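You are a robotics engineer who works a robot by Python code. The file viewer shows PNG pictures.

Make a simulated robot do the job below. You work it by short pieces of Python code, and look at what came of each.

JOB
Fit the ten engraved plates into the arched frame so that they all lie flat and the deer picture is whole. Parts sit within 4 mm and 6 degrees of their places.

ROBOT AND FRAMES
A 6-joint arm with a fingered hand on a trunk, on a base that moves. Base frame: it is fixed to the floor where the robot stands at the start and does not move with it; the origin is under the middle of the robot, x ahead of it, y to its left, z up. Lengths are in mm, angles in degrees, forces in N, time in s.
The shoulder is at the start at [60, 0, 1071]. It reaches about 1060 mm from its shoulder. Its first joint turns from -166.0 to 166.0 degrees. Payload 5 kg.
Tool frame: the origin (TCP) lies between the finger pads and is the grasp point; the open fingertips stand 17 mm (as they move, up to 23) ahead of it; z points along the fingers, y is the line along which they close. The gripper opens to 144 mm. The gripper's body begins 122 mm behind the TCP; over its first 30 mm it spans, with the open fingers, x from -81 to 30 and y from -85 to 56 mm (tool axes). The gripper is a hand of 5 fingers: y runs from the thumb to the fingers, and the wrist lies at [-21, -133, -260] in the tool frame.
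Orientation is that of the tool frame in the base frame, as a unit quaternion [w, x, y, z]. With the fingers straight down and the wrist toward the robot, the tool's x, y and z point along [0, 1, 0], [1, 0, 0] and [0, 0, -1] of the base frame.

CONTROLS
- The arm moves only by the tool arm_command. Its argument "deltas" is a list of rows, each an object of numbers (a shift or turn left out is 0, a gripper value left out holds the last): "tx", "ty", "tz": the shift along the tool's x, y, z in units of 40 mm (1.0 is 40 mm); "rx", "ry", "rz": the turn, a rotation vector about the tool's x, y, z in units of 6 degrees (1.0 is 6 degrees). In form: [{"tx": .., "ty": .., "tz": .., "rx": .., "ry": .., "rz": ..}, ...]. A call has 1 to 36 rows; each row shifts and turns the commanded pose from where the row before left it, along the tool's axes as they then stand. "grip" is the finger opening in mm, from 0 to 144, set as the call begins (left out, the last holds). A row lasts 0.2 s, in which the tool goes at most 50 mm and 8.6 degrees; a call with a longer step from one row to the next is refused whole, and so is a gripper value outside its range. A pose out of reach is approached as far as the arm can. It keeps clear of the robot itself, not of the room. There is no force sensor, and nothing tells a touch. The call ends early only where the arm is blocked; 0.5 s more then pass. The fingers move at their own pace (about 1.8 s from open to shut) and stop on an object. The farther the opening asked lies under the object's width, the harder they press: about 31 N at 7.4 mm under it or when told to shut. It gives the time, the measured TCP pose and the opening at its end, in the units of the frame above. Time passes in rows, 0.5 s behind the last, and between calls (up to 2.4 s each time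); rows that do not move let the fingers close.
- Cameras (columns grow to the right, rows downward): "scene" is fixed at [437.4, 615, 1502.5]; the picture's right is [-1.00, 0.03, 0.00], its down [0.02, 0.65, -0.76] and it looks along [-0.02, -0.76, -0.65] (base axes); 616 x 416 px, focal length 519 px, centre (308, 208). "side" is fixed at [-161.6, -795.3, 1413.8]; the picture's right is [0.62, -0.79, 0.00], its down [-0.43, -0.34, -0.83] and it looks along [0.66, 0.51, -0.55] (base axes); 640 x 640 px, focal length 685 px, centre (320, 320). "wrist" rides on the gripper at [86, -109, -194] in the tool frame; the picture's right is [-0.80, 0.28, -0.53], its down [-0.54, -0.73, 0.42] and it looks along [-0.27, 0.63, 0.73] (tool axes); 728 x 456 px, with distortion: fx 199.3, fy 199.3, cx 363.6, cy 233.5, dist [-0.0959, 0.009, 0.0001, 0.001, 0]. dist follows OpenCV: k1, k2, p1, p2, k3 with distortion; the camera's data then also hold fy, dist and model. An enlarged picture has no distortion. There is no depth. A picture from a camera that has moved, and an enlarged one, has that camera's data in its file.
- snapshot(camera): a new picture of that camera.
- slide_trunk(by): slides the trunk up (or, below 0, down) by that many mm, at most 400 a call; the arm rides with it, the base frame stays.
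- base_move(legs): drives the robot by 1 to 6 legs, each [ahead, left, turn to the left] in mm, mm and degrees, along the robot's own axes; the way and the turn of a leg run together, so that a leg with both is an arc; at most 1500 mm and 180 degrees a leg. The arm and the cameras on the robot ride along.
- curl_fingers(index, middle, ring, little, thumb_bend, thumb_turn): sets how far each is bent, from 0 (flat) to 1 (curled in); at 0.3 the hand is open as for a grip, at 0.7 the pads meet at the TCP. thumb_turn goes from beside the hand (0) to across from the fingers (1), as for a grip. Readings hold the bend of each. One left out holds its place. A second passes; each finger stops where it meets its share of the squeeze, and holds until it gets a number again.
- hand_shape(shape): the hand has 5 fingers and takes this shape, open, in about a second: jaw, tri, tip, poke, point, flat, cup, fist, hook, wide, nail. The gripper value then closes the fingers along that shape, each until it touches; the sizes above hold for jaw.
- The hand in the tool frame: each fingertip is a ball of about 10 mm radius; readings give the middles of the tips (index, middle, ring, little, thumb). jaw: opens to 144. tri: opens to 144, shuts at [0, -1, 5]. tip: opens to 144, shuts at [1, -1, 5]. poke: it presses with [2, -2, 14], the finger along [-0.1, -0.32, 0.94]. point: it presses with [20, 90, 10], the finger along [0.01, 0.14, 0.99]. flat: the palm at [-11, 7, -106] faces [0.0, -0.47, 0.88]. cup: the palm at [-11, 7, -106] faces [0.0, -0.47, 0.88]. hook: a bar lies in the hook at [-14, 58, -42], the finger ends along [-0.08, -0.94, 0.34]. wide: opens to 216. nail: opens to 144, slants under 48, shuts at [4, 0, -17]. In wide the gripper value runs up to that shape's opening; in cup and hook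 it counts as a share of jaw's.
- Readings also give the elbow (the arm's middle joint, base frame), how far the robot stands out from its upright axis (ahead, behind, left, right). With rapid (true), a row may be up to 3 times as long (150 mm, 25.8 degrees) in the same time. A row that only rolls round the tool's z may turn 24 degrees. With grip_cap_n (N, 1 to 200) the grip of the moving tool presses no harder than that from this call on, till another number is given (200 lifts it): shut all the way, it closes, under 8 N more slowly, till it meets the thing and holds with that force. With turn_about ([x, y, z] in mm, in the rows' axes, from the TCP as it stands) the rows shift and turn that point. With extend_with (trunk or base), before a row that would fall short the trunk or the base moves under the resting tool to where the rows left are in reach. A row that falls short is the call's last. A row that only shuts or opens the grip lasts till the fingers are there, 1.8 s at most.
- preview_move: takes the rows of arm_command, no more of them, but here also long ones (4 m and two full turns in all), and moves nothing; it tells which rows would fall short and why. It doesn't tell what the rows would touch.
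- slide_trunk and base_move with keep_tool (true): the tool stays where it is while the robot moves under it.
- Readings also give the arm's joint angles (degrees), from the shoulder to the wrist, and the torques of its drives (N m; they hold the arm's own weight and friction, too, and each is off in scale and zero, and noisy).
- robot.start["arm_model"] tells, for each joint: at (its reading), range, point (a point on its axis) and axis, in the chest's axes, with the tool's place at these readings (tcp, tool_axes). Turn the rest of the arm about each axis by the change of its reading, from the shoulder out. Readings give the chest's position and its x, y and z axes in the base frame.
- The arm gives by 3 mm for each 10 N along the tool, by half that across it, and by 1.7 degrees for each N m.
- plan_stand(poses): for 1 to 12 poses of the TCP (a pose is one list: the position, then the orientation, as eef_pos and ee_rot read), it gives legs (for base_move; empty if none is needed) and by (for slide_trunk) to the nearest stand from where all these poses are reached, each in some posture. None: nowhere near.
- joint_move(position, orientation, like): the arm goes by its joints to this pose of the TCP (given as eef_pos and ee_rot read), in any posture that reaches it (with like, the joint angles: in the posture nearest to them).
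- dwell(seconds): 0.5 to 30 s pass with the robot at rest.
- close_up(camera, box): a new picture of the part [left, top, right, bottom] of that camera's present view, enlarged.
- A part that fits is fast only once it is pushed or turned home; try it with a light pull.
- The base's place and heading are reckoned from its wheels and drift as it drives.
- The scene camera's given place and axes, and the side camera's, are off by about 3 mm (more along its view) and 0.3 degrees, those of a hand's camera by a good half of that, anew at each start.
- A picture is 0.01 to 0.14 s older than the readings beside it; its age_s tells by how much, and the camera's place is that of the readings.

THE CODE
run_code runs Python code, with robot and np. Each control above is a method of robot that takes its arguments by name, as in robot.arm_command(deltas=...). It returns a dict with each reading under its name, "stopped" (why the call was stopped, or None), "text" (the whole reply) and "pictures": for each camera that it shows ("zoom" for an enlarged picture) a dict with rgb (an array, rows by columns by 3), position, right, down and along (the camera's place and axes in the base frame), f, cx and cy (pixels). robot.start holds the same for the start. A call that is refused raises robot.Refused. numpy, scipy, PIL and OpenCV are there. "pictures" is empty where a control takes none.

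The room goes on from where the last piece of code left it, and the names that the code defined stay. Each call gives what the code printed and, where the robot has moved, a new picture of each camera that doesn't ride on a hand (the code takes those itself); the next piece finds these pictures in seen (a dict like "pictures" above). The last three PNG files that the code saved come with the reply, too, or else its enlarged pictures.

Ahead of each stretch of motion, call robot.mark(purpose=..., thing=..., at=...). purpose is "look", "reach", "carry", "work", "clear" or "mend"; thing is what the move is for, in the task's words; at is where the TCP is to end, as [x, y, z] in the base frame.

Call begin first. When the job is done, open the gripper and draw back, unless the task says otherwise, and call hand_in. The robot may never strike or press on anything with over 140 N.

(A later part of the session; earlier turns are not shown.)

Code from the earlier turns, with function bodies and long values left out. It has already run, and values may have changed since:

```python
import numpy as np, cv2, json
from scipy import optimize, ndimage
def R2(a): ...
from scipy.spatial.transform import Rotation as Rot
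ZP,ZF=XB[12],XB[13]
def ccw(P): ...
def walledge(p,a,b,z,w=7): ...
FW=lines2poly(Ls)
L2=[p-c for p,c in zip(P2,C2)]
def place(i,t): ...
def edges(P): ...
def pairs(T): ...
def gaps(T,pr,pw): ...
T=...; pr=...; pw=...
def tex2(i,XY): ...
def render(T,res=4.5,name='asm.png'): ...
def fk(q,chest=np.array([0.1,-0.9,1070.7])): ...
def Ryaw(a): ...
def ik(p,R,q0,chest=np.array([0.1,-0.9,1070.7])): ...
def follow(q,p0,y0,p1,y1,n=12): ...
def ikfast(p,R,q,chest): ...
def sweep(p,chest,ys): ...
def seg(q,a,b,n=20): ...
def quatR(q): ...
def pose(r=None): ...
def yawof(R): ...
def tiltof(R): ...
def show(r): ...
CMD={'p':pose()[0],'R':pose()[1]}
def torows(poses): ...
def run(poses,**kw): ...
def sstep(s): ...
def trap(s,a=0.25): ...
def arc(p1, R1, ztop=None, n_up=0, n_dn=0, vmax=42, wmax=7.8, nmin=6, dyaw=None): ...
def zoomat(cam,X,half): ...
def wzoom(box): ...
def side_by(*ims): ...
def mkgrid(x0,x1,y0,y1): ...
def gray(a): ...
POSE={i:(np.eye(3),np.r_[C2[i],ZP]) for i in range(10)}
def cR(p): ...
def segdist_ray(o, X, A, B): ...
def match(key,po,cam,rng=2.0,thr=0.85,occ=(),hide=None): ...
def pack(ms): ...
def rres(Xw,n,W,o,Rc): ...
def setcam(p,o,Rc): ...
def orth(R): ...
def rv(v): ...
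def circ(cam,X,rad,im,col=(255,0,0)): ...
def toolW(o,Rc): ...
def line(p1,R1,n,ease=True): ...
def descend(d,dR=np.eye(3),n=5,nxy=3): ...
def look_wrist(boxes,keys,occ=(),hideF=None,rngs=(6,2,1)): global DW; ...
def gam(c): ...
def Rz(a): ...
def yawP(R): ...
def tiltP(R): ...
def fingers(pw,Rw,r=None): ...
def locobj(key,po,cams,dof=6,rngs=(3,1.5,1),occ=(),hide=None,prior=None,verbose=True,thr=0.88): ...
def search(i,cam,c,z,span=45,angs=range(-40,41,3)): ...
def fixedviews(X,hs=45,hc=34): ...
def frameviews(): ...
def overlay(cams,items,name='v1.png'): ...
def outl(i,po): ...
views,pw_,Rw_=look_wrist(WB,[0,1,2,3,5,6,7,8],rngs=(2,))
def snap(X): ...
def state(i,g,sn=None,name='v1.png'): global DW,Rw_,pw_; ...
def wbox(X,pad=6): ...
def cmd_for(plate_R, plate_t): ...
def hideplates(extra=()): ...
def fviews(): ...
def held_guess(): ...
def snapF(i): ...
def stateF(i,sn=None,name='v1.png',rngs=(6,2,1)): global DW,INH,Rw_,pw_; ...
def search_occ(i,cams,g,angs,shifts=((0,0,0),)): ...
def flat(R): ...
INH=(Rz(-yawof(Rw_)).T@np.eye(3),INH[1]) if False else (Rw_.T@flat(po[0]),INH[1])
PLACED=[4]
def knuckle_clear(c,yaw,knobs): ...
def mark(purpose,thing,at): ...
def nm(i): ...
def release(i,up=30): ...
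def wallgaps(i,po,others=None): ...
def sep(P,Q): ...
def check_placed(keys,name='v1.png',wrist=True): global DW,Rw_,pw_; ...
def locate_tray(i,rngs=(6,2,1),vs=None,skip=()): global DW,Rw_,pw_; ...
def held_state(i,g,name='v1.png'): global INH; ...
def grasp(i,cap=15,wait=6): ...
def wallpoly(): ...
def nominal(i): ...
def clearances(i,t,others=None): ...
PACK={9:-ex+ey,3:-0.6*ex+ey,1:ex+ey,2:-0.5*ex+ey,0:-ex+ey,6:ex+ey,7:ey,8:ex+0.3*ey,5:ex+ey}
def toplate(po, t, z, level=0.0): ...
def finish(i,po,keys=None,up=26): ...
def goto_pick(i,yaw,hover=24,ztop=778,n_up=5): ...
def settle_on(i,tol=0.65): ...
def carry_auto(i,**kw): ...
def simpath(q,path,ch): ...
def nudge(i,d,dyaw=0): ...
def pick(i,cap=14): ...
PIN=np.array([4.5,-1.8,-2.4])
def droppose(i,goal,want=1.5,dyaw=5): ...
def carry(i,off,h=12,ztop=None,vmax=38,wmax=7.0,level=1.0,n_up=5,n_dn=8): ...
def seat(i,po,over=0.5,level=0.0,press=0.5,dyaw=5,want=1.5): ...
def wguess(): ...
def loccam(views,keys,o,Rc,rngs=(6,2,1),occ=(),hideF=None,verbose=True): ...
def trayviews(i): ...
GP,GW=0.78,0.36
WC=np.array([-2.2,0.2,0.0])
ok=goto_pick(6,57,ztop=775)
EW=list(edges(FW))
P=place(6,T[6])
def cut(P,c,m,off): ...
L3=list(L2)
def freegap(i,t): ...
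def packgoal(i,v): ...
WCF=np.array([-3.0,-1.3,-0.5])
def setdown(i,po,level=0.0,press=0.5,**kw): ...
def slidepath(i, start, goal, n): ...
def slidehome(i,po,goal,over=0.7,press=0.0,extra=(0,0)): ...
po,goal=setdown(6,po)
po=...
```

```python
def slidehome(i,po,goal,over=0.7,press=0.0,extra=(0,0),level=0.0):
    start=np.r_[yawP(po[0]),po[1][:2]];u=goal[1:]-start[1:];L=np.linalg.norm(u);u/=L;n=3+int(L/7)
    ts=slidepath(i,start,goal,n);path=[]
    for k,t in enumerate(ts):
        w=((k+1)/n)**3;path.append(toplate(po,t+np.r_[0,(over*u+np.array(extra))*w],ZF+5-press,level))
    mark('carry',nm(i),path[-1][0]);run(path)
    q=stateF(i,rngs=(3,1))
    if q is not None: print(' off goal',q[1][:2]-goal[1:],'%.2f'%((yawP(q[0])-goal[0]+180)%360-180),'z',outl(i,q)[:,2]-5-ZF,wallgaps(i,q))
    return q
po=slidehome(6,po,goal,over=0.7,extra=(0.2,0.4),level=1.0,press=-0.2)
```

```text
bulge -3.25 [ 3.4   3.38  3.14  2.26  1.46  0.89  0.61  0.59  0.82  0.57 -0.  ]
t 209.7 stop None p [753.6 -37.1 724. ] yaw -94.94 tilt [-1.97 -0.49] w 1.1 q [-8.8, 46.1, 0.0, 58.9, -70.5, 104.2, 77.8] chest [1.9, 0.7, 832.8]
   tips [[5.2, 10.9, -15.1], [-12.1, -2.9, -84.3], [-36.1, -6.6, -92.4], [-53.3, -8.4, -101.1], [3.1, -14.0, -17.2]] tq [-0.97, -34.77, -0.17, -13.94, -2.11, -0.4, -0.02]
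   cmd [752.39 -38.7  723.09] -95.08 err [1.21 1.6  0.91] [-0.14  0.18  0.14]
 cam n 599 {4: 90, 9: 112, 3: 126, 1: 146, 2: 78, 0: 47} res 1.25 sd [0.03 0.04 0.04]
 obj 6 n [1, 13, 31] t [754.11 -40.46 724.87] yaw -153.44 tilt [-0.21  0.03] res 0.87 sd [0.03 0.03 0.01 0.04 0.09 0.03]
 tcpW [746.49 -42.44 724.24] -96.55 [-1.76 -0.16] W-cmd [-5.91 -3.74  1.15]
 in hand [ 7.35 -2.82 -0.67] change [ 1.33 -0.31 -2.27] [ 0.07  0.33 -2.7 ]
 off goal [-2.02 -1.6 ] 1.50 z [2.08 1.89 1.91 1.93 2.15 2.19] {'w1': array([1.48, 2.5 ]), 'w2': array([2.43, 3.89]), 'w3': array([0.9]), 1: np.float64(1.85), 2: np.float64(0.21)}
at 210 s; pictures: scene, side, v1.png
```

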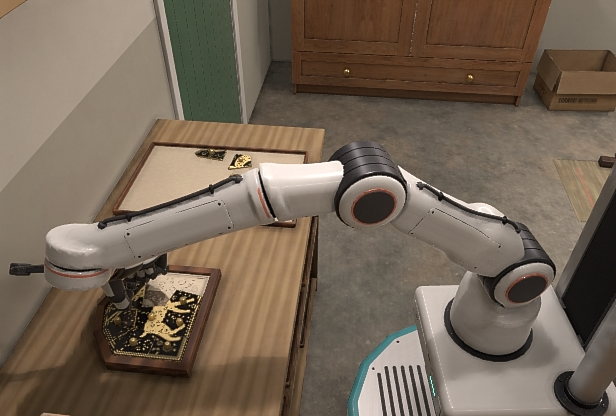

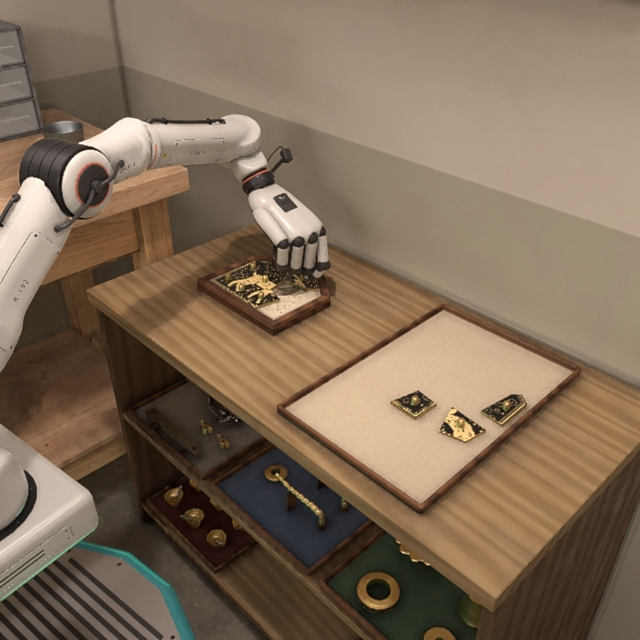

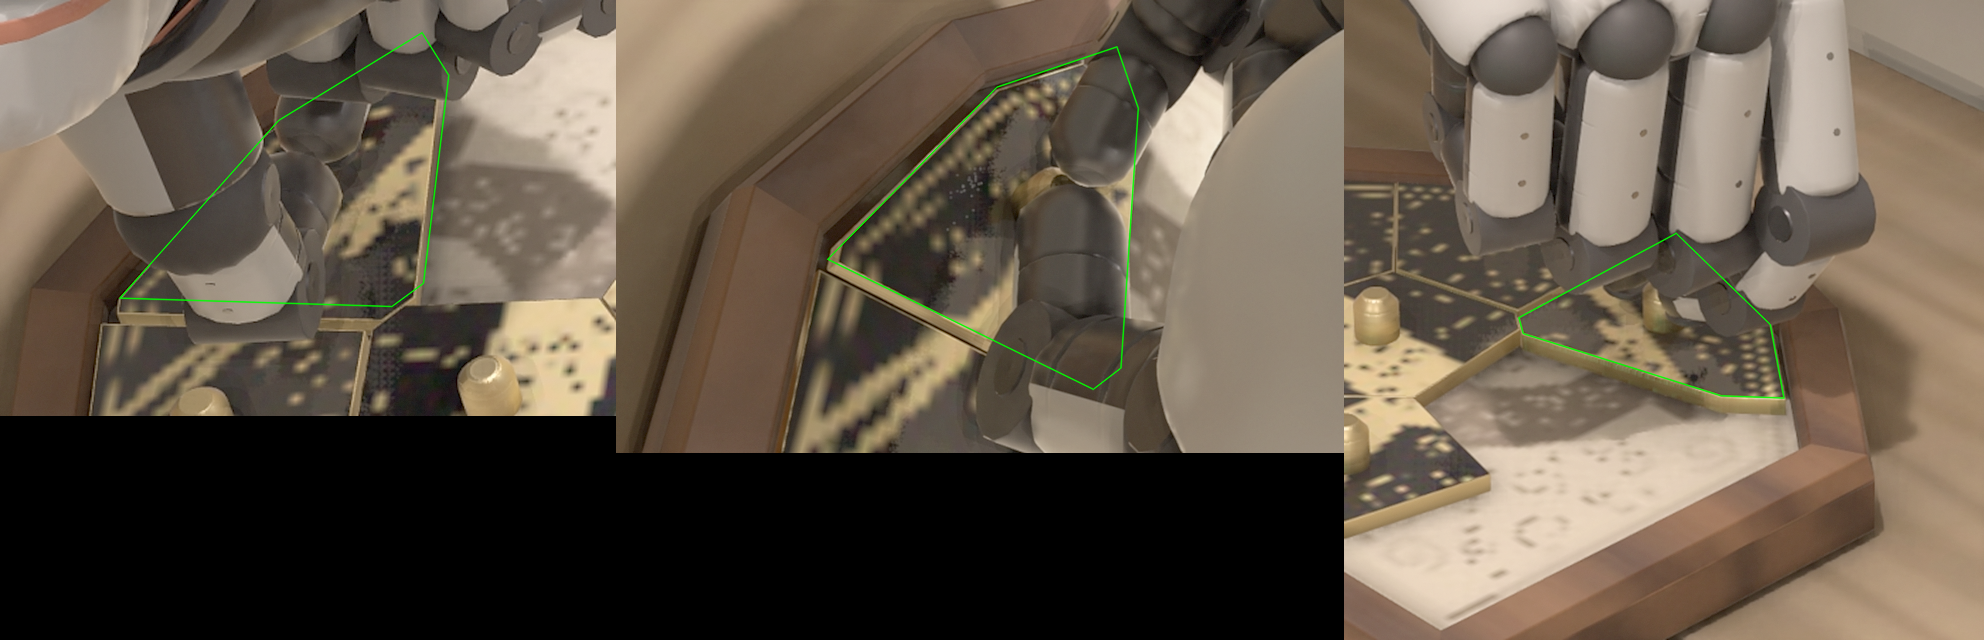

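```python
def remeasure(guess=None,name='v3.png'):
    fv=frameviews();old=POSE['F'];c0=np.r_[FW.mean(0),0]
    f=locobj('F',guess or old,fv,dof=3,rngs=(8,3,1),hide=hideplates())
    if f is not None:
        D=f[0]@old[0].T;POSE['F']=f;print(' frame centre moved in all',f[0]@c0+f[1]-c0-[0,0,ZF],'yaw %.2f'%yawP(f[0]))
        for k in PLACED: POSE[k]=(D@POSE[k][0],D@(POSE[k][1]-old[1])+f[1])
    for k in PLACED:
        cs=fixedviews(POSE[k][1]);q=locobj(k,POSE[k],cs,rngs=(4,1.5,1),dof=3,verbose=False)
        if q is not None: POSE[k]=q
        n=nominal(k);print('  ',k,q is not None,'off nominal',POSE[k][1][:2]-n[1:],'%.2f'%((yawP(POSE[k][0])-n[0]+180)%360-180))
    for k in PLACED: print('    gaps',k,wallgaps(k,POSE[k]))
    overlay(fv,[(outl(k,POSE[k]),(0,255,0)) for k in PLACED],name)
remeasure()
DW=np.array([-3.,-1.9,0.7]);INH=(INH[0],np.array([6.0,-2.5,1.6]))
po=stateF(6);n=nominal(6);goal=packgoal(6,PACK[6])
print(' off goal',po[1][:2]-goal[1:],'%.2f'%((yawP(po[0])-goal[0]+180)%360-180),'z',outl(6,po)[:,2]-5-ZF,wallgaps(6,po))
```

```text
obj F n [55, 49] t [  2.69 -14.37 717.86] yaw 1.32 tilt [-0.  0.] res 0.39 sd [0.02 0.02 0.01]
 frame centre moved in all [2.64 2.38 0.  ] yaw 1.32
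   4 True off nominal [-0.5   0.87] 0.03
   9 True off nominal [-0.5   1.21] 0.10
   3 True off nominal [-0.88  0.94] 0.04
   1 True off nominal [-0.06  1.65] 0.64
   2 True off nominal [-0.64  1.17] 0.47
   0 True off nominal [-0.41  1.38] 0.04
    gaps 4 {'w5': array([0.35, 0.36]), 'w6': array([0.5 , 0.52]), 9: np.float64(0.89), 3: np.float64(0.86), 2: np.float64(0.67)}
    gaps 9 {'w6': array([0.48, 0.52]), 4: np.float64(0.89), 2: np.float64(0.98), 0: np.float64(1.04)}
    gaps 3 {'w4': array([1.4, 1.4]), 'w5': array([0.29, 0.33]), 4: np.float64(0.86), 1: np.float64(0.93), 2: np.float64(0.82)}
    gaps 1 {'w3': array([0.54, 1.12]), 'w4': array([0.41, 0.76]), 3: np.float64(0.93), 2: np.float64(1.91)}
    gaps 2 {4: np.float64(0.67), 9: np.float64(0.98), 3: np.float64(0.82), 1: np.float64(1.91), 0: np.float64(0.92)}
    gaps 0 {'w6': array([0.53, 0.57]), 9: np.float64(1.04), 2: np.float64(0.92)}
 cam n 600 {4: 90, 9: 112, 3: 126, 1: 146, 2: 80, 0: 46} res 0.72 sd [0.02 0.03 0.03]
 obj 6 n [16, 15, 34] t [756.64 -38.3  722.86] yaw -153.15 tilt [-0.13  0.3 ] res 0.61 sd [0.02 0.01 0.01 0.03 0.06 0.02]
 tcpW [750.28 -39.57 724.84] -95.22 [-1.75 -0.36] W-cmd [-2.12 -0.88  1.75]
 in hand [ 6.2  -1.91  1.98] change [0.2  0.59 0.38] [ 0.01 -0.47  1.04]
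 off goal [-2.93 -2.2 ] 0.44 z [-0.03 -0.27  0.05  0.09  0.19  0.18] {'w1': array([2.2 , 2.53]), 'w2': array([3.11, 3.55]), 'w3': array([1.49]), 1: np.float64(3.34), 2: np.float64(0.86)}
at 210 s; pictures: v3.png, v1.png
```

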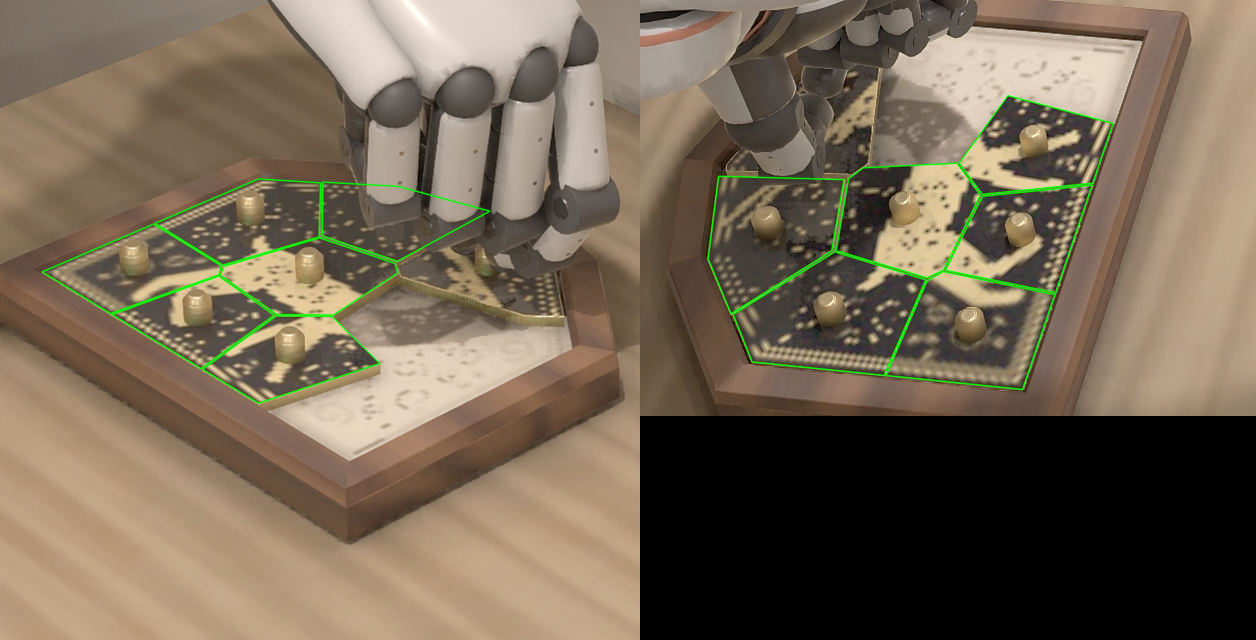

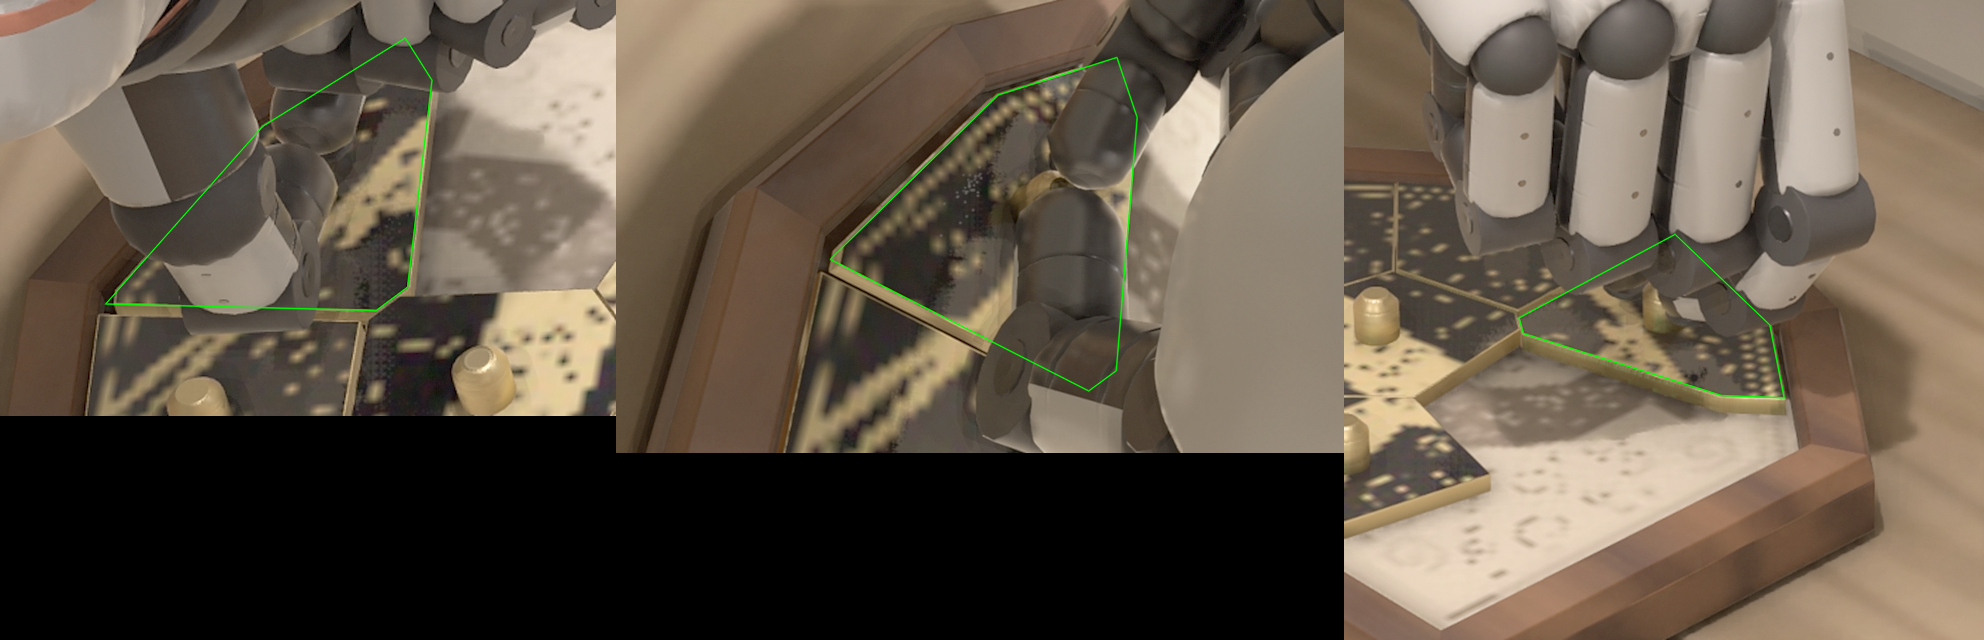

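```python
import inspect
print(PACK)
print(goal, nominal(6))
print(wallgaps(6,(Rz(goal[0]),np.r_[goal[1:],ZF+5])))
```

```text
{9: array([-0.82,  1.15]), 3: array([-0.43,  1.09]), 1: array([1.15, 0.82]), 2: array([-0.33,  1.07]), 0: array([-0.82,  1.15]), 6: array([1.15, 0.82]), 7: array([0.17, 0.99]), 8: array([1.04, 0.13]), 5: array([1.15, 0.82])}
[206.41 759.56 -36.1 ] [206.37 759.04 -38.  ]
{'w1': array([2.11, 2.16]), 'w2': array([1.48, 1.5 ]), 'w3': array([-1.89]), 1: np.float64(0.78), 2: np.float64(1.63)}
at 210 s; pictures: none, as the robot has not moved
```

```python
from PIL import Image, ImageDraw
def drawlay(extra=[],name='lay.png',S=5):
    c=wallpoly().mean(0)
    im=Image.new('RGB',(1100,1100),'white');d=ImageDraw.Draw(im)
    f=lambda P:[(550-(p[1]-c[1])*S,550-(p[0]-c[0])*S) for p in P]
    W_=wallpoly();d.polygon(f(W_),outline='black')
    for l,cc,dd,m in edges(W_): d.text(f([(cc+dd)/2+m*4])[0],'w%d'%l,fill='black')
    for k in range(10):
        d.polygon(f(place(k,nominal(k))),outline=(200,200,200))
    for k in PLACED:
        P=outl(k,POSE[k])[:,:2];d.polygon(f(P),outline='blue');d.text(f([P.mean(0)])[0],str(k),fill='blue')
    for P,col in extra: d.polygon(f(P),outline=col)
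    im.save(name)
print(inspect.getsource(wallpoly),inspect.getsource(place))
drawlay([(outl(6,po)[:,:2],'red'),(place(6,goal),'green')])
for k in PLACED:
    n=nominal(k);print(k,POSE[k][1][:2]-n[1:],(yawP(POSE[k][0])-n[0]+180)%360-180,wallgaps(k,POSE[k]))
print('nominal 6',wallgaps(6,(Rz(nominal(6)[0]),np.r_[nominal(6)[1:],ZF+5])))
print('now',wallgaps(6,po), clearances(6,np.r_[yawP(po[0]),po[1][:2]]))
print([x for x in pr if 6 in (x[0],x[2])],[x for x in pw if x[0]==6])
```

```text
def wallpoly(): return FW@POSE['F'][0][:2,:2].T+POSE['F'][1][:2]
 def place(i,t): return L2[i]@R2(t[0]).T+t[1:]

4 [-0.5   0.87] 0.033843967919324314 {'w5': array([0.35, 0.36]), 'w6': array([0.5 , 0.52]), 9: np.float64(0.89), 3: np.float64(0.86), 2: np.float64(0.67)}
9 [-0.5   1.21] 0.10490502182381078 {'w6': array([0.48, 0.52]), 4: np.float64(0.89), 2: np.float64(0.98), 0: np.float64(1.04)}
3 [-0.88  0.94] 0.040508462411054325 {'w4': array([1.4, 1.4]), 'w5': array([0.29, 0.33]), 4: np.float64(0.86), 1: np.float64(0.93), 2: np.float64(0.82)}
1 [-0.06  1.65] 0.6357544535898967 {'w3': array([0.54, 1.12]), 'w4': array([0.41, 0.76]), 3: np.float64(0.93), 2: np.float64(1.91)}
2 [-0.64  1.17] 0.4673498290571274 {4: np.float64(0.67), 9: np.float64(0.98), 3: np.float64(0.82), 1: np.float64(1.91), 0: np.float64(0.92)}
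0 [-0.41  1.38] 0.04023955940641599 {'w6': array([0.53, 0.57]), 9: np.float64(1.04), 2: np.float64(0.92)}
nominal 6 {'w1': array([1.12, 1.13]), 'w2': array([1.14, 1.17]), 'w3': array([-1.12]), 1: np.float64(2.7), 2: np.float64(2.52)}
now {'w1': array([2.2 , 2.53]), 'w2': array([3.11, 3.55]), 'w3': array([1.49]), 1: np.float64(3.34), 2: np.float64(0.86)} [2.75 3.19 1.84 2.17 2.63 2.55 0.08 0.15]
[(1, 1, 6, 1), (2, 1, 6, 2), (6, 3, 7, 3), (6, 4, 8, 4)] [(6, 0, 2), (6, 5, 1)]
at 210 s; pictures: lay.png
```

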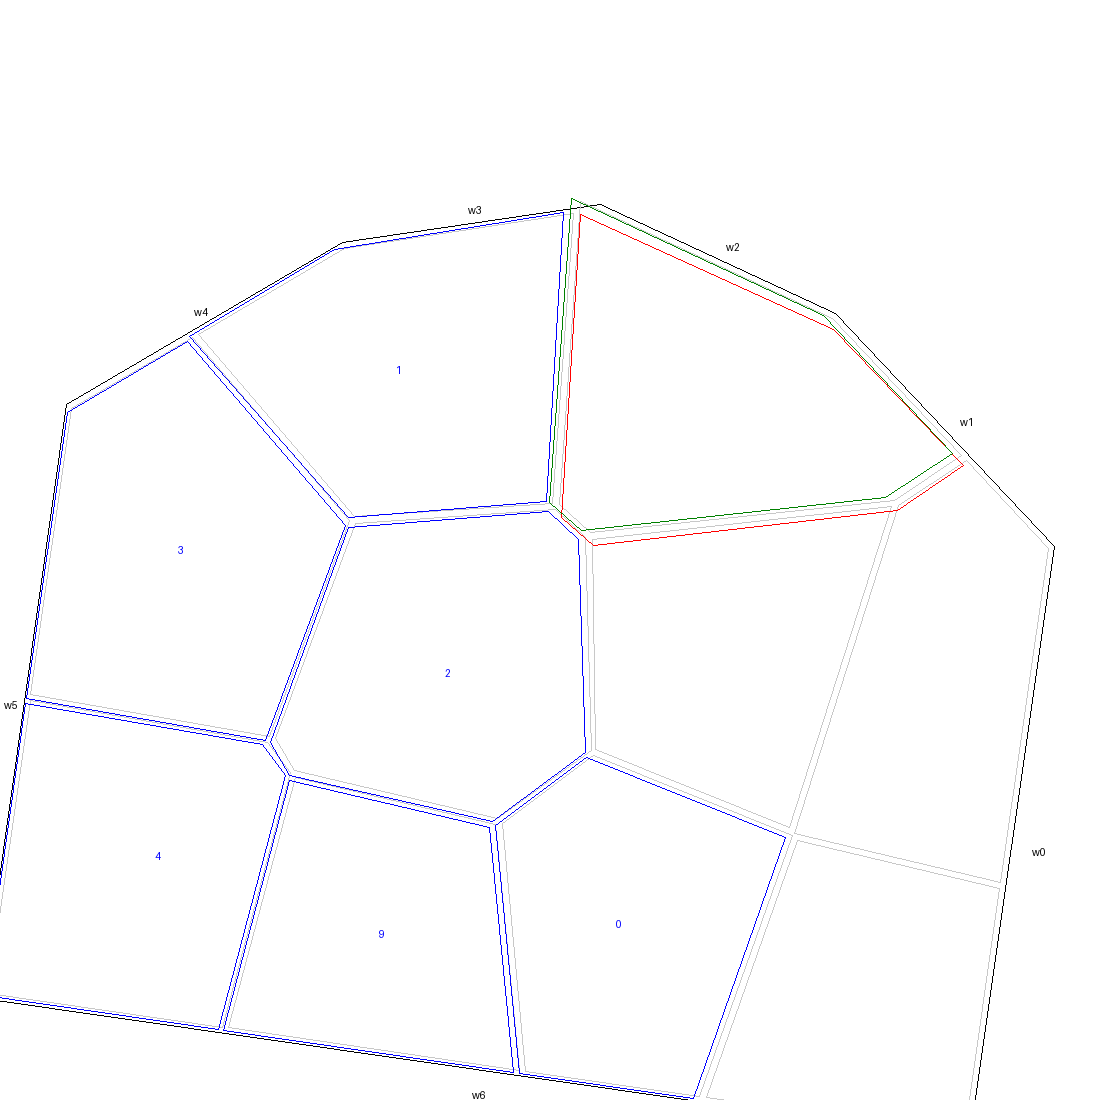

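```python
print(L2[6],L3[6])
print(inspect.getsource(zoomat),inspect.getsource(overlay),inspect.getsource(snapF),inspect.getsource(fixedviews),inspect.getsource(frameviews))
print(freegap(6,goal))
```

```text
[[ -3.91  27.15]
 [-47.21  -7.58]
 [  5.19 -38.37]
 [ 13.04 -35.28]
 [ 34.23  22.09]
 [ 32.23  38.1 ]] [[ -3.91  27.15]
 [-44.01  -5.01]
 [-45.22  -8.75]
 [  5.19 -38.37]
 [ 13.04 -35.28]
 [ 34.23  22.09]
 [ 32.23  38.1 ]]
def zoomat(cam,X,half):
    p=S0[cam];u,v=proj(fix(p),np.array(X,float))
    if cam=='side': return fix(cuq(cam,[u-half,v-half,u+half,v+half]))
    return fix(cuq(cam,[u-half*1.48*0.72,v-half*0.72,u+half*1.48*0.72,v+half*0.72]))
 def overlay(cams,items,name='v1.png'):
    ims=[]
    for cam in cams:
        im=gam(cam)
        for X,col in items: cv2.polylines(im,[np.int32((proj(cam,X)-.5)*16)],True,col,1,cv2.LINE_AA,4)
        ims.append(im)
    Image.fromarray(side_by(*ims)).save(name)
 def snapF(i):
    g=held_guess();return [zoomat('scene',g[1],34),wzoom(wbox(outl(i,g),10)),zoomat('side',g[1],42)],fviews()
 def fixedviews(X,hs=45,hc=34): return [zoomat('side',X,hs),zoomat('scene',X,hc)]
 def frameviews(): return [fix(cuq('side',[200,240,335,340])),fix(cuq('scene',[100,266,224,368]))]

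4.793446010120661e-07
at 210 s; pictures: none, as the robot has not moved
```

```python
po=slidehome(6,po,goal,over=0.2,press=-0.3)
```

```text
bulge -1.5 [0.08 0.7  0.93 0.66 0.5  0.47 0.48 0.36 0.19 0.06 0.  ]
t 210.6 stop None p [756.8 -35.8 723.4] yaw -95.52 tilt [-1.88 -0.94] w 1.1 q [-8.9, 46.5, 0.0, 58.2, -70.6, 104.6, 78.2] chest [1.8, 0.7, 832.8]
   tips [[5.2, 10.9, -15.1], [-12.1, -2.9, -84.3], [-36.1, -6.6, -92.4], [-53.3, -8.4, -101.1], [3.1, -14.0, -17.2]] tq [-1.57, -34.7, -0.53, -13.71, -2.2, -0.34, -0.13]
   cmd [755.47 -36.33 723.39] -95.52 err [1.33 0.53 0.01] [-0.04 -0.29  0.01]
 cam n 599 {4: 92, 9: 112, 3: 129, 1: 141, 2: 78, 0: 47} res 0.73 sd [0.02 0.03 0.03]
 obj 6 n [16, 15, 31] t [758.78 -36.49 722.93] yaw -152.08 tilt [-0.01 -0.08] res 0.58 sd [0.01 0.01 0.01 0.04 0.05 0.02]
 tcpW [752.58 -37.78 724.87] -95.77 [-1.8  -0.83] W-cmd [-2.89 -1.45  1.48]
 in hand [ 6.01 -1.96  1.99] change [-0.19 -0.05  0.01] [ 0.18 -0.07 -1.61]
 off goal [-0.78 -0.39] 1.51 z [0.09 0.12 0.03 0.02 0.04 0.06] {'w1': array([1.27, 2.3 ]), 'w2': array([1.66, 3.15]), 'w3': array([-0.48]), 1: np.float64(0.81), 2: np.float64(1.09)}
at 211 s; pictures: scene, side, v1.png
```

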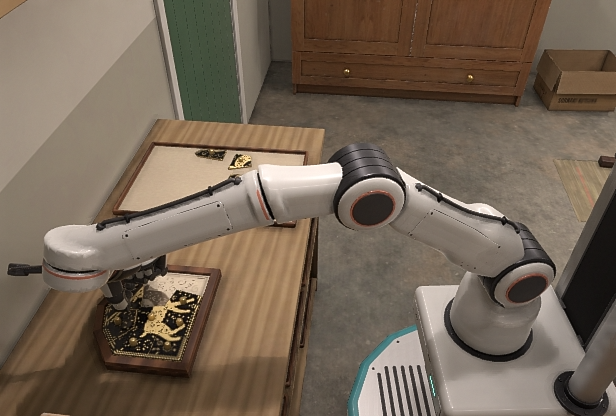

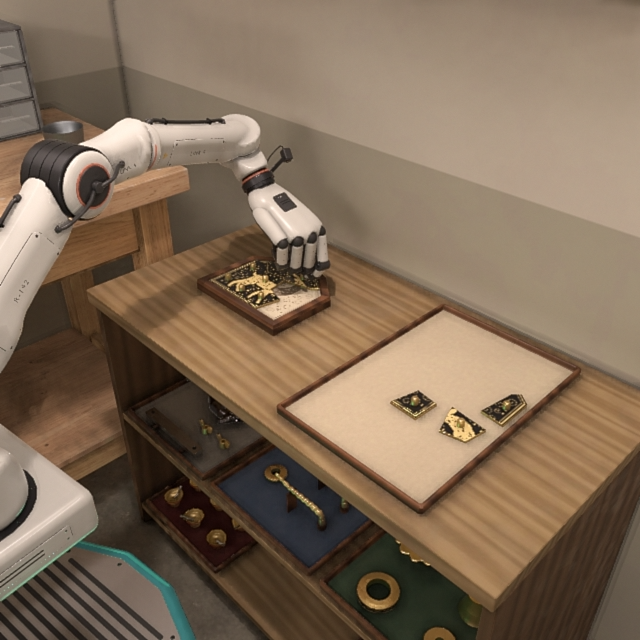

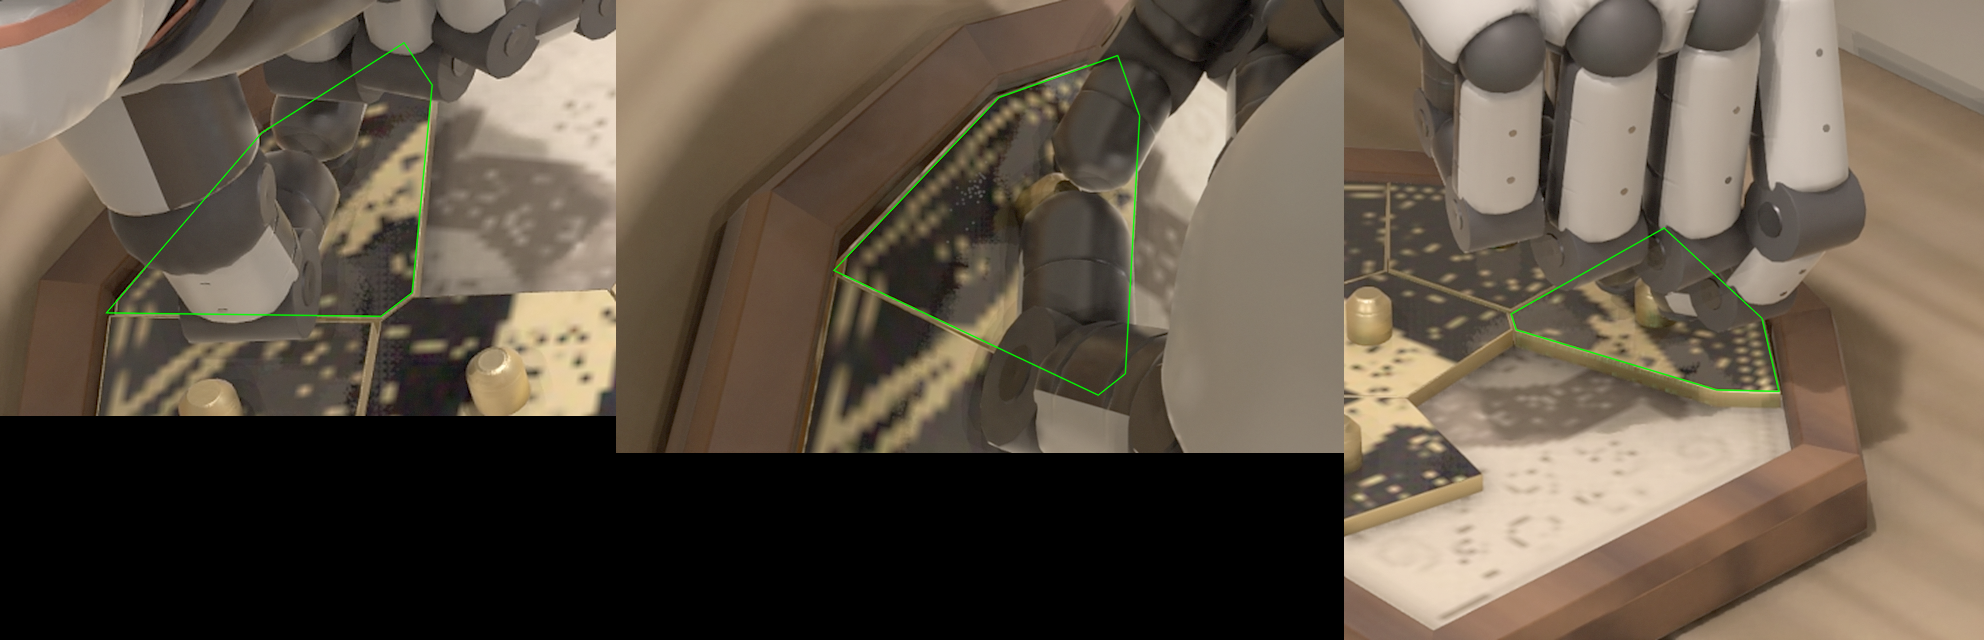

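```python
finish(6,po,keys=[6])
remeasure()
```

```text
t 213.1 stop None p [755.5 -35.8 749.7] yaw -95.40 tilt [-1.88 -0.94] w 22.9 q [-8.9, 45.7, 0.0, 56.1, -72.1, 107.7, 74.9] chest [1.8, 0.7, 832.8]
   tips [[4.2, 22.0, -16.4], [-12.4, -6.0, -66.5], [-35.1, -10.3, -79.2], [-51.6, -12.5, -88.6], [3.9, -23.3, -18.0]] tq [-0.8, -34.43, -0.52, -14.71, -2.66, -0.47, 0.03]
   cmd [755.47 -36.33 749.39] -95.52 err [0.03 0.53 0.31] [-0.04 -0.29  0.12]
 obj F n [65, 65] t [  2.67 -14.49 717.86] yaw 1.33 tilt [-0.  0.] res 0.48 sd [0.01 0.01 0.01]
 obj 6 n [63, 38] t [758.65 -36.21 722.89] yaw -152.38 tilt [-0.   -0.02] res 0.47 sd [0.01 0.01 0.01 0.01 0.01 0.01]
    off nominal [3.04 4.88] 2.57 corner z [0.04 0.04 0.02 0.02 0.03 0.03]
    gaps 6 {'w1': array([1.78, 2.61]), 'w2': array([1.97, 3.15]), 'w3': array([-0.52]), 1: np.float64(0.72), 2: np.float64(0.83)}
 obj F n [63, 66] t [  2.67 -14.48 717.86] yaw 1.33 tilt [-0.  0.] res 0.44 sd [0.01 0.01 0.01]
 frame centre moved in all [2.62 2.39 0.  ] yaw 1.33
   4 True off nominal [-0.48  0.87] 0.03
   9 True off nominal [-0.48  1.21] 0.09
   3 True off nominal [-0.85  0.93] 0.03
   1 True off nominal [0.01 1.7 ] 0.72
   2 True off nominal [-0.65  1.19] 0.47
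   0 True off nominal [-0.39  1.38] 0.03
   6 True off nominal [-0.39  1.78] 1.24
    gaps 4 {'w5': array([0.34, 0.35]), 'w6': array([0.52, 0.55]), 9: np.float64(0.9), 3: np.float64(0.86), 2: np.float64(0.64)}
    gaps 9 {'w6': array([0.51, 0.53]), 4: np.float64(0.9), 2: np.float64(0.94), 0: np.float64(1.05)}
    gaps 3 {'w4': array([1.38, 1.38]), 'w5': array([0.3 , 0.33]), 4: np.float64(0.86), 1: np.float64(0.85), 2: np.float64(0.8)}
    gaps 1 {'w3': array([0.42, 1.06]), 'w4': array([0.33, 0.73]), 3: np.float64(0.85), 2: np.float64(1.97), 6: np.float64(0.84)}
    gaps 2 {4: np.float64(0.64), 9: np.float64(0.94), 3: np.float64(0.8), 1: np.float64(1.97), 0: np.float64(0.92), 6: np.float64(0.87)}
    gaps 0 {'w6': array([0.55, 0.58]), 9: np.float64(1.05), 2: np.float64(0.92)}
    gaps 6 {'w1': array([1.78, 2.61]), 'w2': array([1.97, 3.15]), 'w3': array([-0.52]), 1: np.float64(0.84), 2: np.float64(0.87)}
at 213 s; pictures: scene, side, v1.png, v3.png
```

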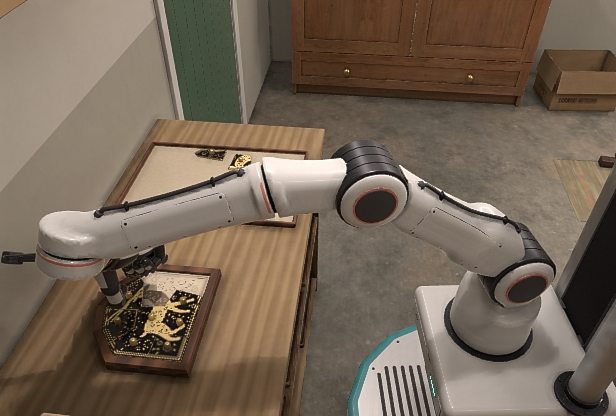

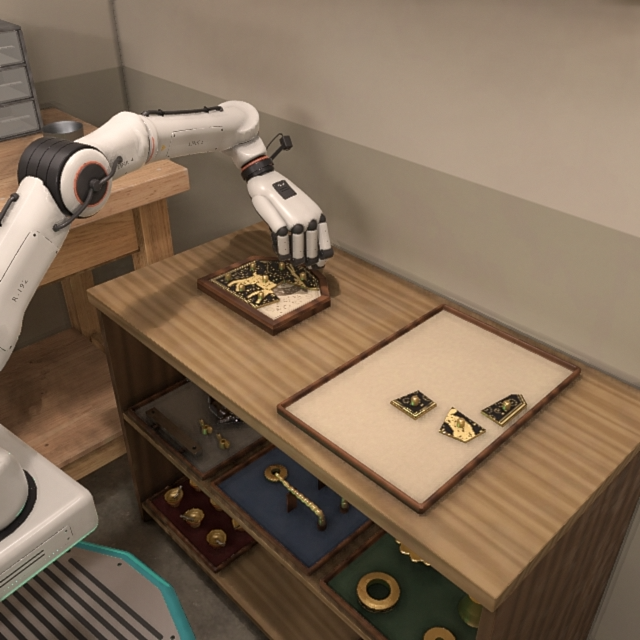

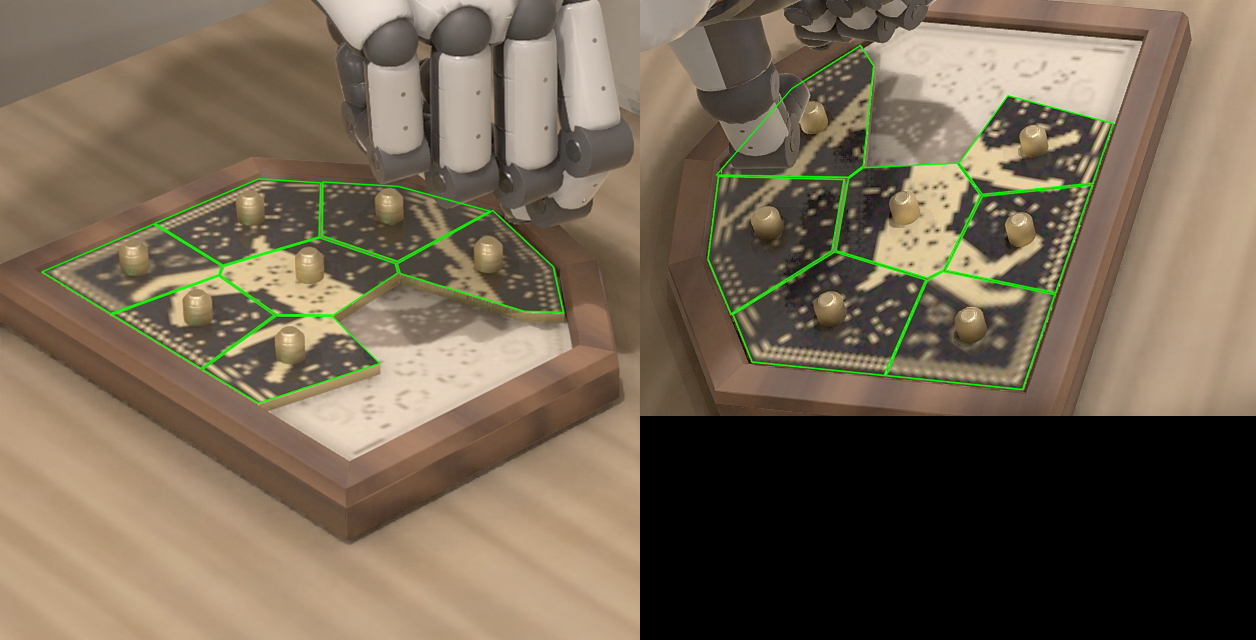

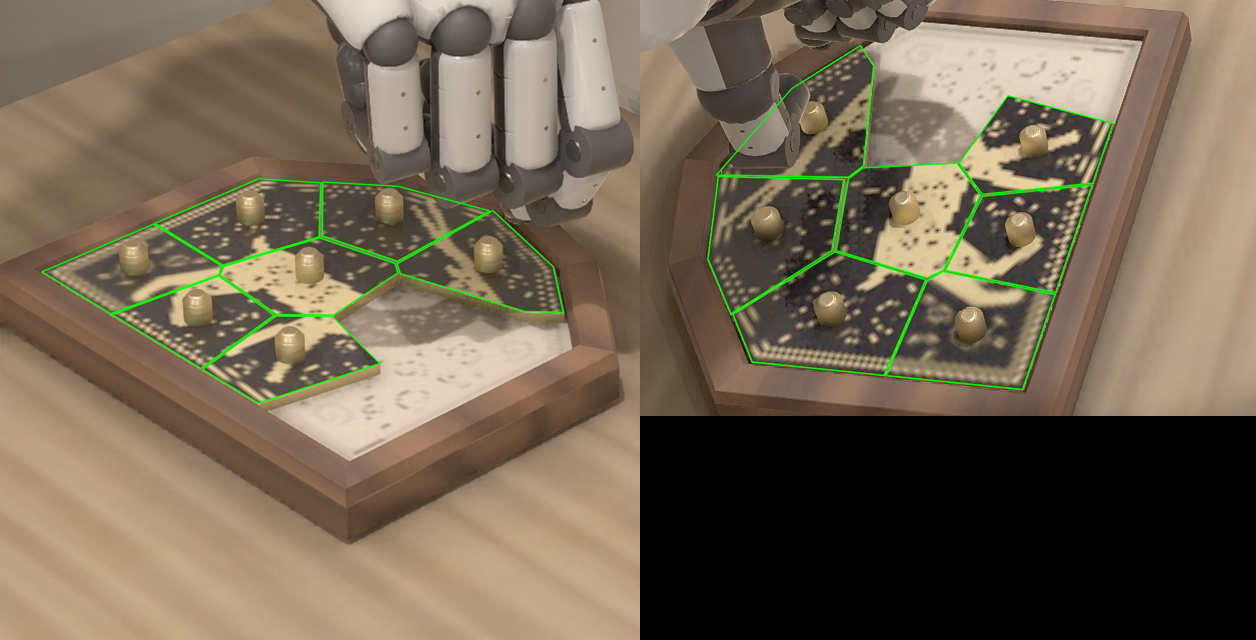

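```python
def carry(i,off,h=12,ztop=None,vmax=38,wmax=7.0,level=1.0,n_up=5,n_dn=8):
    gy=nominal(i)[0]
    R=Rw_@INH[0];Rg=Rz(gy);Rk=Rz((gy-yawP(R)))@R
    Rg=Rot.from_rotvec(level*Rot.from_matrix(Rg@Rk.T).as_rotvec()).as_matrix()@Rk
    p1,R1=cmd_for(Rg,np.r_[T[i,1:]+off,ZF+5+h]);p1=p1+(pw_-CMD['p'])-WCF
    dyaw=(yawof(R1)-yawof(CMD['R'])+180)%360-180
    path=arc(p1,R1,ztop=ztop or p1[2]+26,n_up=n_up,n_dn=n_dn,vmax=vmax,wmax=wmax,dyaw=dyaw)
    assert len(path)<=36,len(path)
    pv=robot.preview_move(deltas=torows(path))['text'].split('\n')[0];print(len(path),p1,yawof(R1),tiltof(R1),pv)
    assert 'every row is in reach' in pv
    mark('carry',nm(i),p1-[0,0,h]);run(path)
    return stateF(i)
for i,py in ((7,22),(7,35),(8,-15),(5,-42)):
    n=nominal(i);put=(py+n[0]-yawP(POSE[i][0])+180)%360-180;R=Ryaw(put)
    print(i,'pick',py,'put %.1f'%put,'tray pose',POSE[i][1],yawP(POSE[i][0]))
    for k in range(10):
        if k==i: continue
        d=np.r_[nominal(k)[1:]-n[1:],0]
        if np.linalg.norm(d)<75: print('    knob',k,(R.T@d)[:2]+PIN[:2])
    print('    plate in tool',((R.T@np.c_[place(i,n)-n[1:],np.zeros(len(L2[i]))].T).T[:,:2]).round(0).tolist())
print(WC,WCF)
g=packgoal(7,PACK[7]);print(g-nominal(7),droppose(7,g)[0]-g,droppose(7,g)[1])
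```

```text
7 pick 22 put -72.3 tray pose [ 576.73 -488.29  711.89] 0.0
    knob 0 [-42.29 -36.78]
    knob 2 [ 19.02 -55.65]
    knob 5 [-69.56   3.14]
    knob 6 [53.24 11.99]
    knob 8 [-15.29  35.55]
    plate in tool [[29.0, -19.0], [-11.0, -31.0], [-38.0, 1.0], [17.0, 40.0]]
7 pick 35 put -59.3 tray pose [ 576.73 -488.29  711.89] 0.0
    knob 0 [-33.22 -46.41]
    knob 2 [ 30.76 -51.01]
    knob 5 [-68.78 -13.65]
    knob 6 [48.89 22.6 ]
    knob 8 [-23.19  30.14]
    plate in tool [[33.0, -12.0], [-4.0, -33.0], [-37.0, -8.0], [8.0, 43.0]]
8 pick -15 put -15.5 tray pose [ 655.89 -525.13  711.89] 0.0
    knob 5 [  1.86 -64.96]
    knob 6 [61.77 42.61]
    knob 7 [46.59 -5.72]
    plate in tool [[17.0, 33.0], [19.0, -36.0], [-23.0, -34.0], [-14.0, 33.0], [6.0, 45.0]]
5 pick -42 put -39.6 tray pose [ 578.25 -407.31  711.89] 0.0
    knob 0 [ 49.03 -20.63]
    knob 7 [69.46 34.11]
    knob 8 [32.61 54.82]
    plate in tool [[11.0, -36.0], [-33.0, -9.0], [-7.0, 34.0], [30.0, 15.0]]
[-2.2  0.2  0. ] [-3.  -1.3 -0.5]
[ 0.05 -0.36  1.25] [  0.    -2.91 -13.69] 1.581982556808007
at 213 s; pictures: none, as the robot has not moved
```

```python
ok=goto_pick(7,22,ztop=775)
if ok and np.linalg.norm((Rw_.T@(POSE[7][1]-pw_))[:2]-PIN[:2])<5: po=pick(7)
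```

```text
28 every row is in reach
t 219.8 stop None p [ 581.6 -490.6  735.2] yaw 22.02 tilt [0. 0.] w 22.6 q [54.1, 46.0, 0.0, 57.0, 13.6, 84.5, -111.3] chest [1.1, -0.5, 832.3]
   tips [[4.2, 22.0, -16.4], [-12.4, -6.0, -66.5], [-35.1, -10.3, -79.2], [-51.6, -12.5, -88.6], [3.0, -22.6, -17.6]] tq [-0.63, -36.22, -0.05, -14.9, 2.52, 0.71, 0.02]
   cmd [ 582.29 -491.99  733.49] 22.00 err [-0.69  1.39  1.71] [0.   0.   0.02]
 obj 7 n [21, 46] t [ 576.7  -488.3   711.89] yaw 0.02 tilt [-0.  0.] res 0.52 sd [0.01 0.01 0.02]
  moved by [-0.04 -0.02  0.  ]
 cam n 513 {5: 54, 7: 33, 8: 2, 'F': 63, 4: 42, 9: 39, 3: 57, 1: 60, 2: 53, 0: 52, 6: 58} res 0.69 sd [0.01 0.01 0.02]
 tcpW [ 579.33 -490.26  734.7 ] 21.83 [-0.12  0.16] W-cmd [-2.96  1.73  1.21]
  foot in tool [ 2.81 -1.63 22.81]
t 221.2 stop None p [ 583.6 -492.   708.7] yaw 22.02 tilt [0.16 0.03] w 22.6 q [54.0, 47.4, 0.0, 58.2, 15.2, 81.9, -112.0] chest [1.1, -0.6, 832.3]
   tips [[4.2, 22.0, -16.4], [-12.4, -6.0, -66.5], [-35.1, -10.3, -79.2], [-51.6, -12.5, -88.6], [3.0, -22.6, -17.6]] tq [-0.15, -35.46, -0.05, -15.29, 2.39, 0.85, 0.06]
   cmd [ 583.   -493.54  708.29] 22.00 err [0.6  1.54 0.41] [0.16 0.03 0.02]
 cam n 441 {5: 52, 7: 28, 'F': 55, 4: 9, 9: 28, 3: 50, 1: 59, 2: 52, 0: 51, 6: 57} res 0.69 sd [0.01 0.01 0.02]
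 tcpW [ 580.88 -491.51  709.37] 21.84 [-0.08  0.16] W-cmd [-2.12  2.04  1.09]
  foot in tool [ 4.53 -2.7  -2.51]
t 223.6 stop None p [ 582.9 -492.   710.7] yaw 22.02 tilt [0. 0.] w 4.9 q [54.0, 47.3, 0.0, 58.1, 15.1, 82.1, -112.0] chest [0.9, -0.4, 832.4]
   tips [[4.6, 10.4, -15.9], [-12.6, -4.2, -76.4], [-34.3, -8.6, -86.0], [-50.6, -9.6, -93.9], [3.0, -15.1, -17.6]] tq [-0.85, -33.61, -0.74, -13.87, 2.1, 0.45, -0.1]
   cmd [ 583.   -493.54  708.29] 22.00 err [-0.1   1.54  2.41] [0.   0.   0.02]
 cam n 266 {5: 50, 'F': 55, 4: 2, 9: 30, 3: 9, 1: 12, 2: 44, 0: 49, 6: 15} res 0.57 sd [0.02 0.01 0.03]
 tcpW [ 580.69 -491.53  711.02] 21.83 [-0.1   0.12] W-cmd [-2.31  2.01  2.74]
 obj 7 n [22, 21, 20] t [ 576.2  -488.33  711.84] yaw 0.50 tilt [ 0.06 -0.  ] res 0.61 sd [0.02 0.01 0.02 0.06 0.03 0.04]
  in hand [ 4.64 -2.99 -0.81] yaw rel -21.33
t 225.7 stop None p [ 583.2 -490.6  735.6] yaw 22.02 tilt [0. 0.] w 1.5 q [54.0, 46.2, 0.0, 56.4, 13.4, 84.9, -111.1] chest [1.1, -0.6, 832.3]
   tips [[5.5, 11.9, -15.5], [-12.1, -2.6, -83.3], [-36.0, -6.0, -92.7], [-52.5, -7.0, -100.1], [1.7, -15.2, -18.5]] tq [-1.15, -36.28, -0.2, -15.76, 2.58, 0.88, 0.0]
   cmd [ 583.   -493.54  735.29] 22.00 err [0.2  2.94 0.31] [0.   0.   0.02]
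 cam n 493 {5: 52, 8: 14, 'F': 64, 4: 44, 9: 39, 3: 57, 1: 60, 2: 53, 0: 52, 6: 58} res 0.67 sd [0.01 0.01 0.02]
 tcpW [ 580.61 -490.8   736.31] 21.83 [-0.11  0.14] W-cmd [-2.39  2.74  1.02]
 obj 7 n [21, 21, 21] t [ 576.26 -487.46  734.43] yaw 1.23 tilt [-4.09  1.84] res 0.68 sd [0.02 0.01 0.02 0.05 0.03 0.05]
  in hand [ 4.72 -2.78  1.88] yaw rel -20.60
at 226 s; pictures: scene, side, v1.png, v2.png
```

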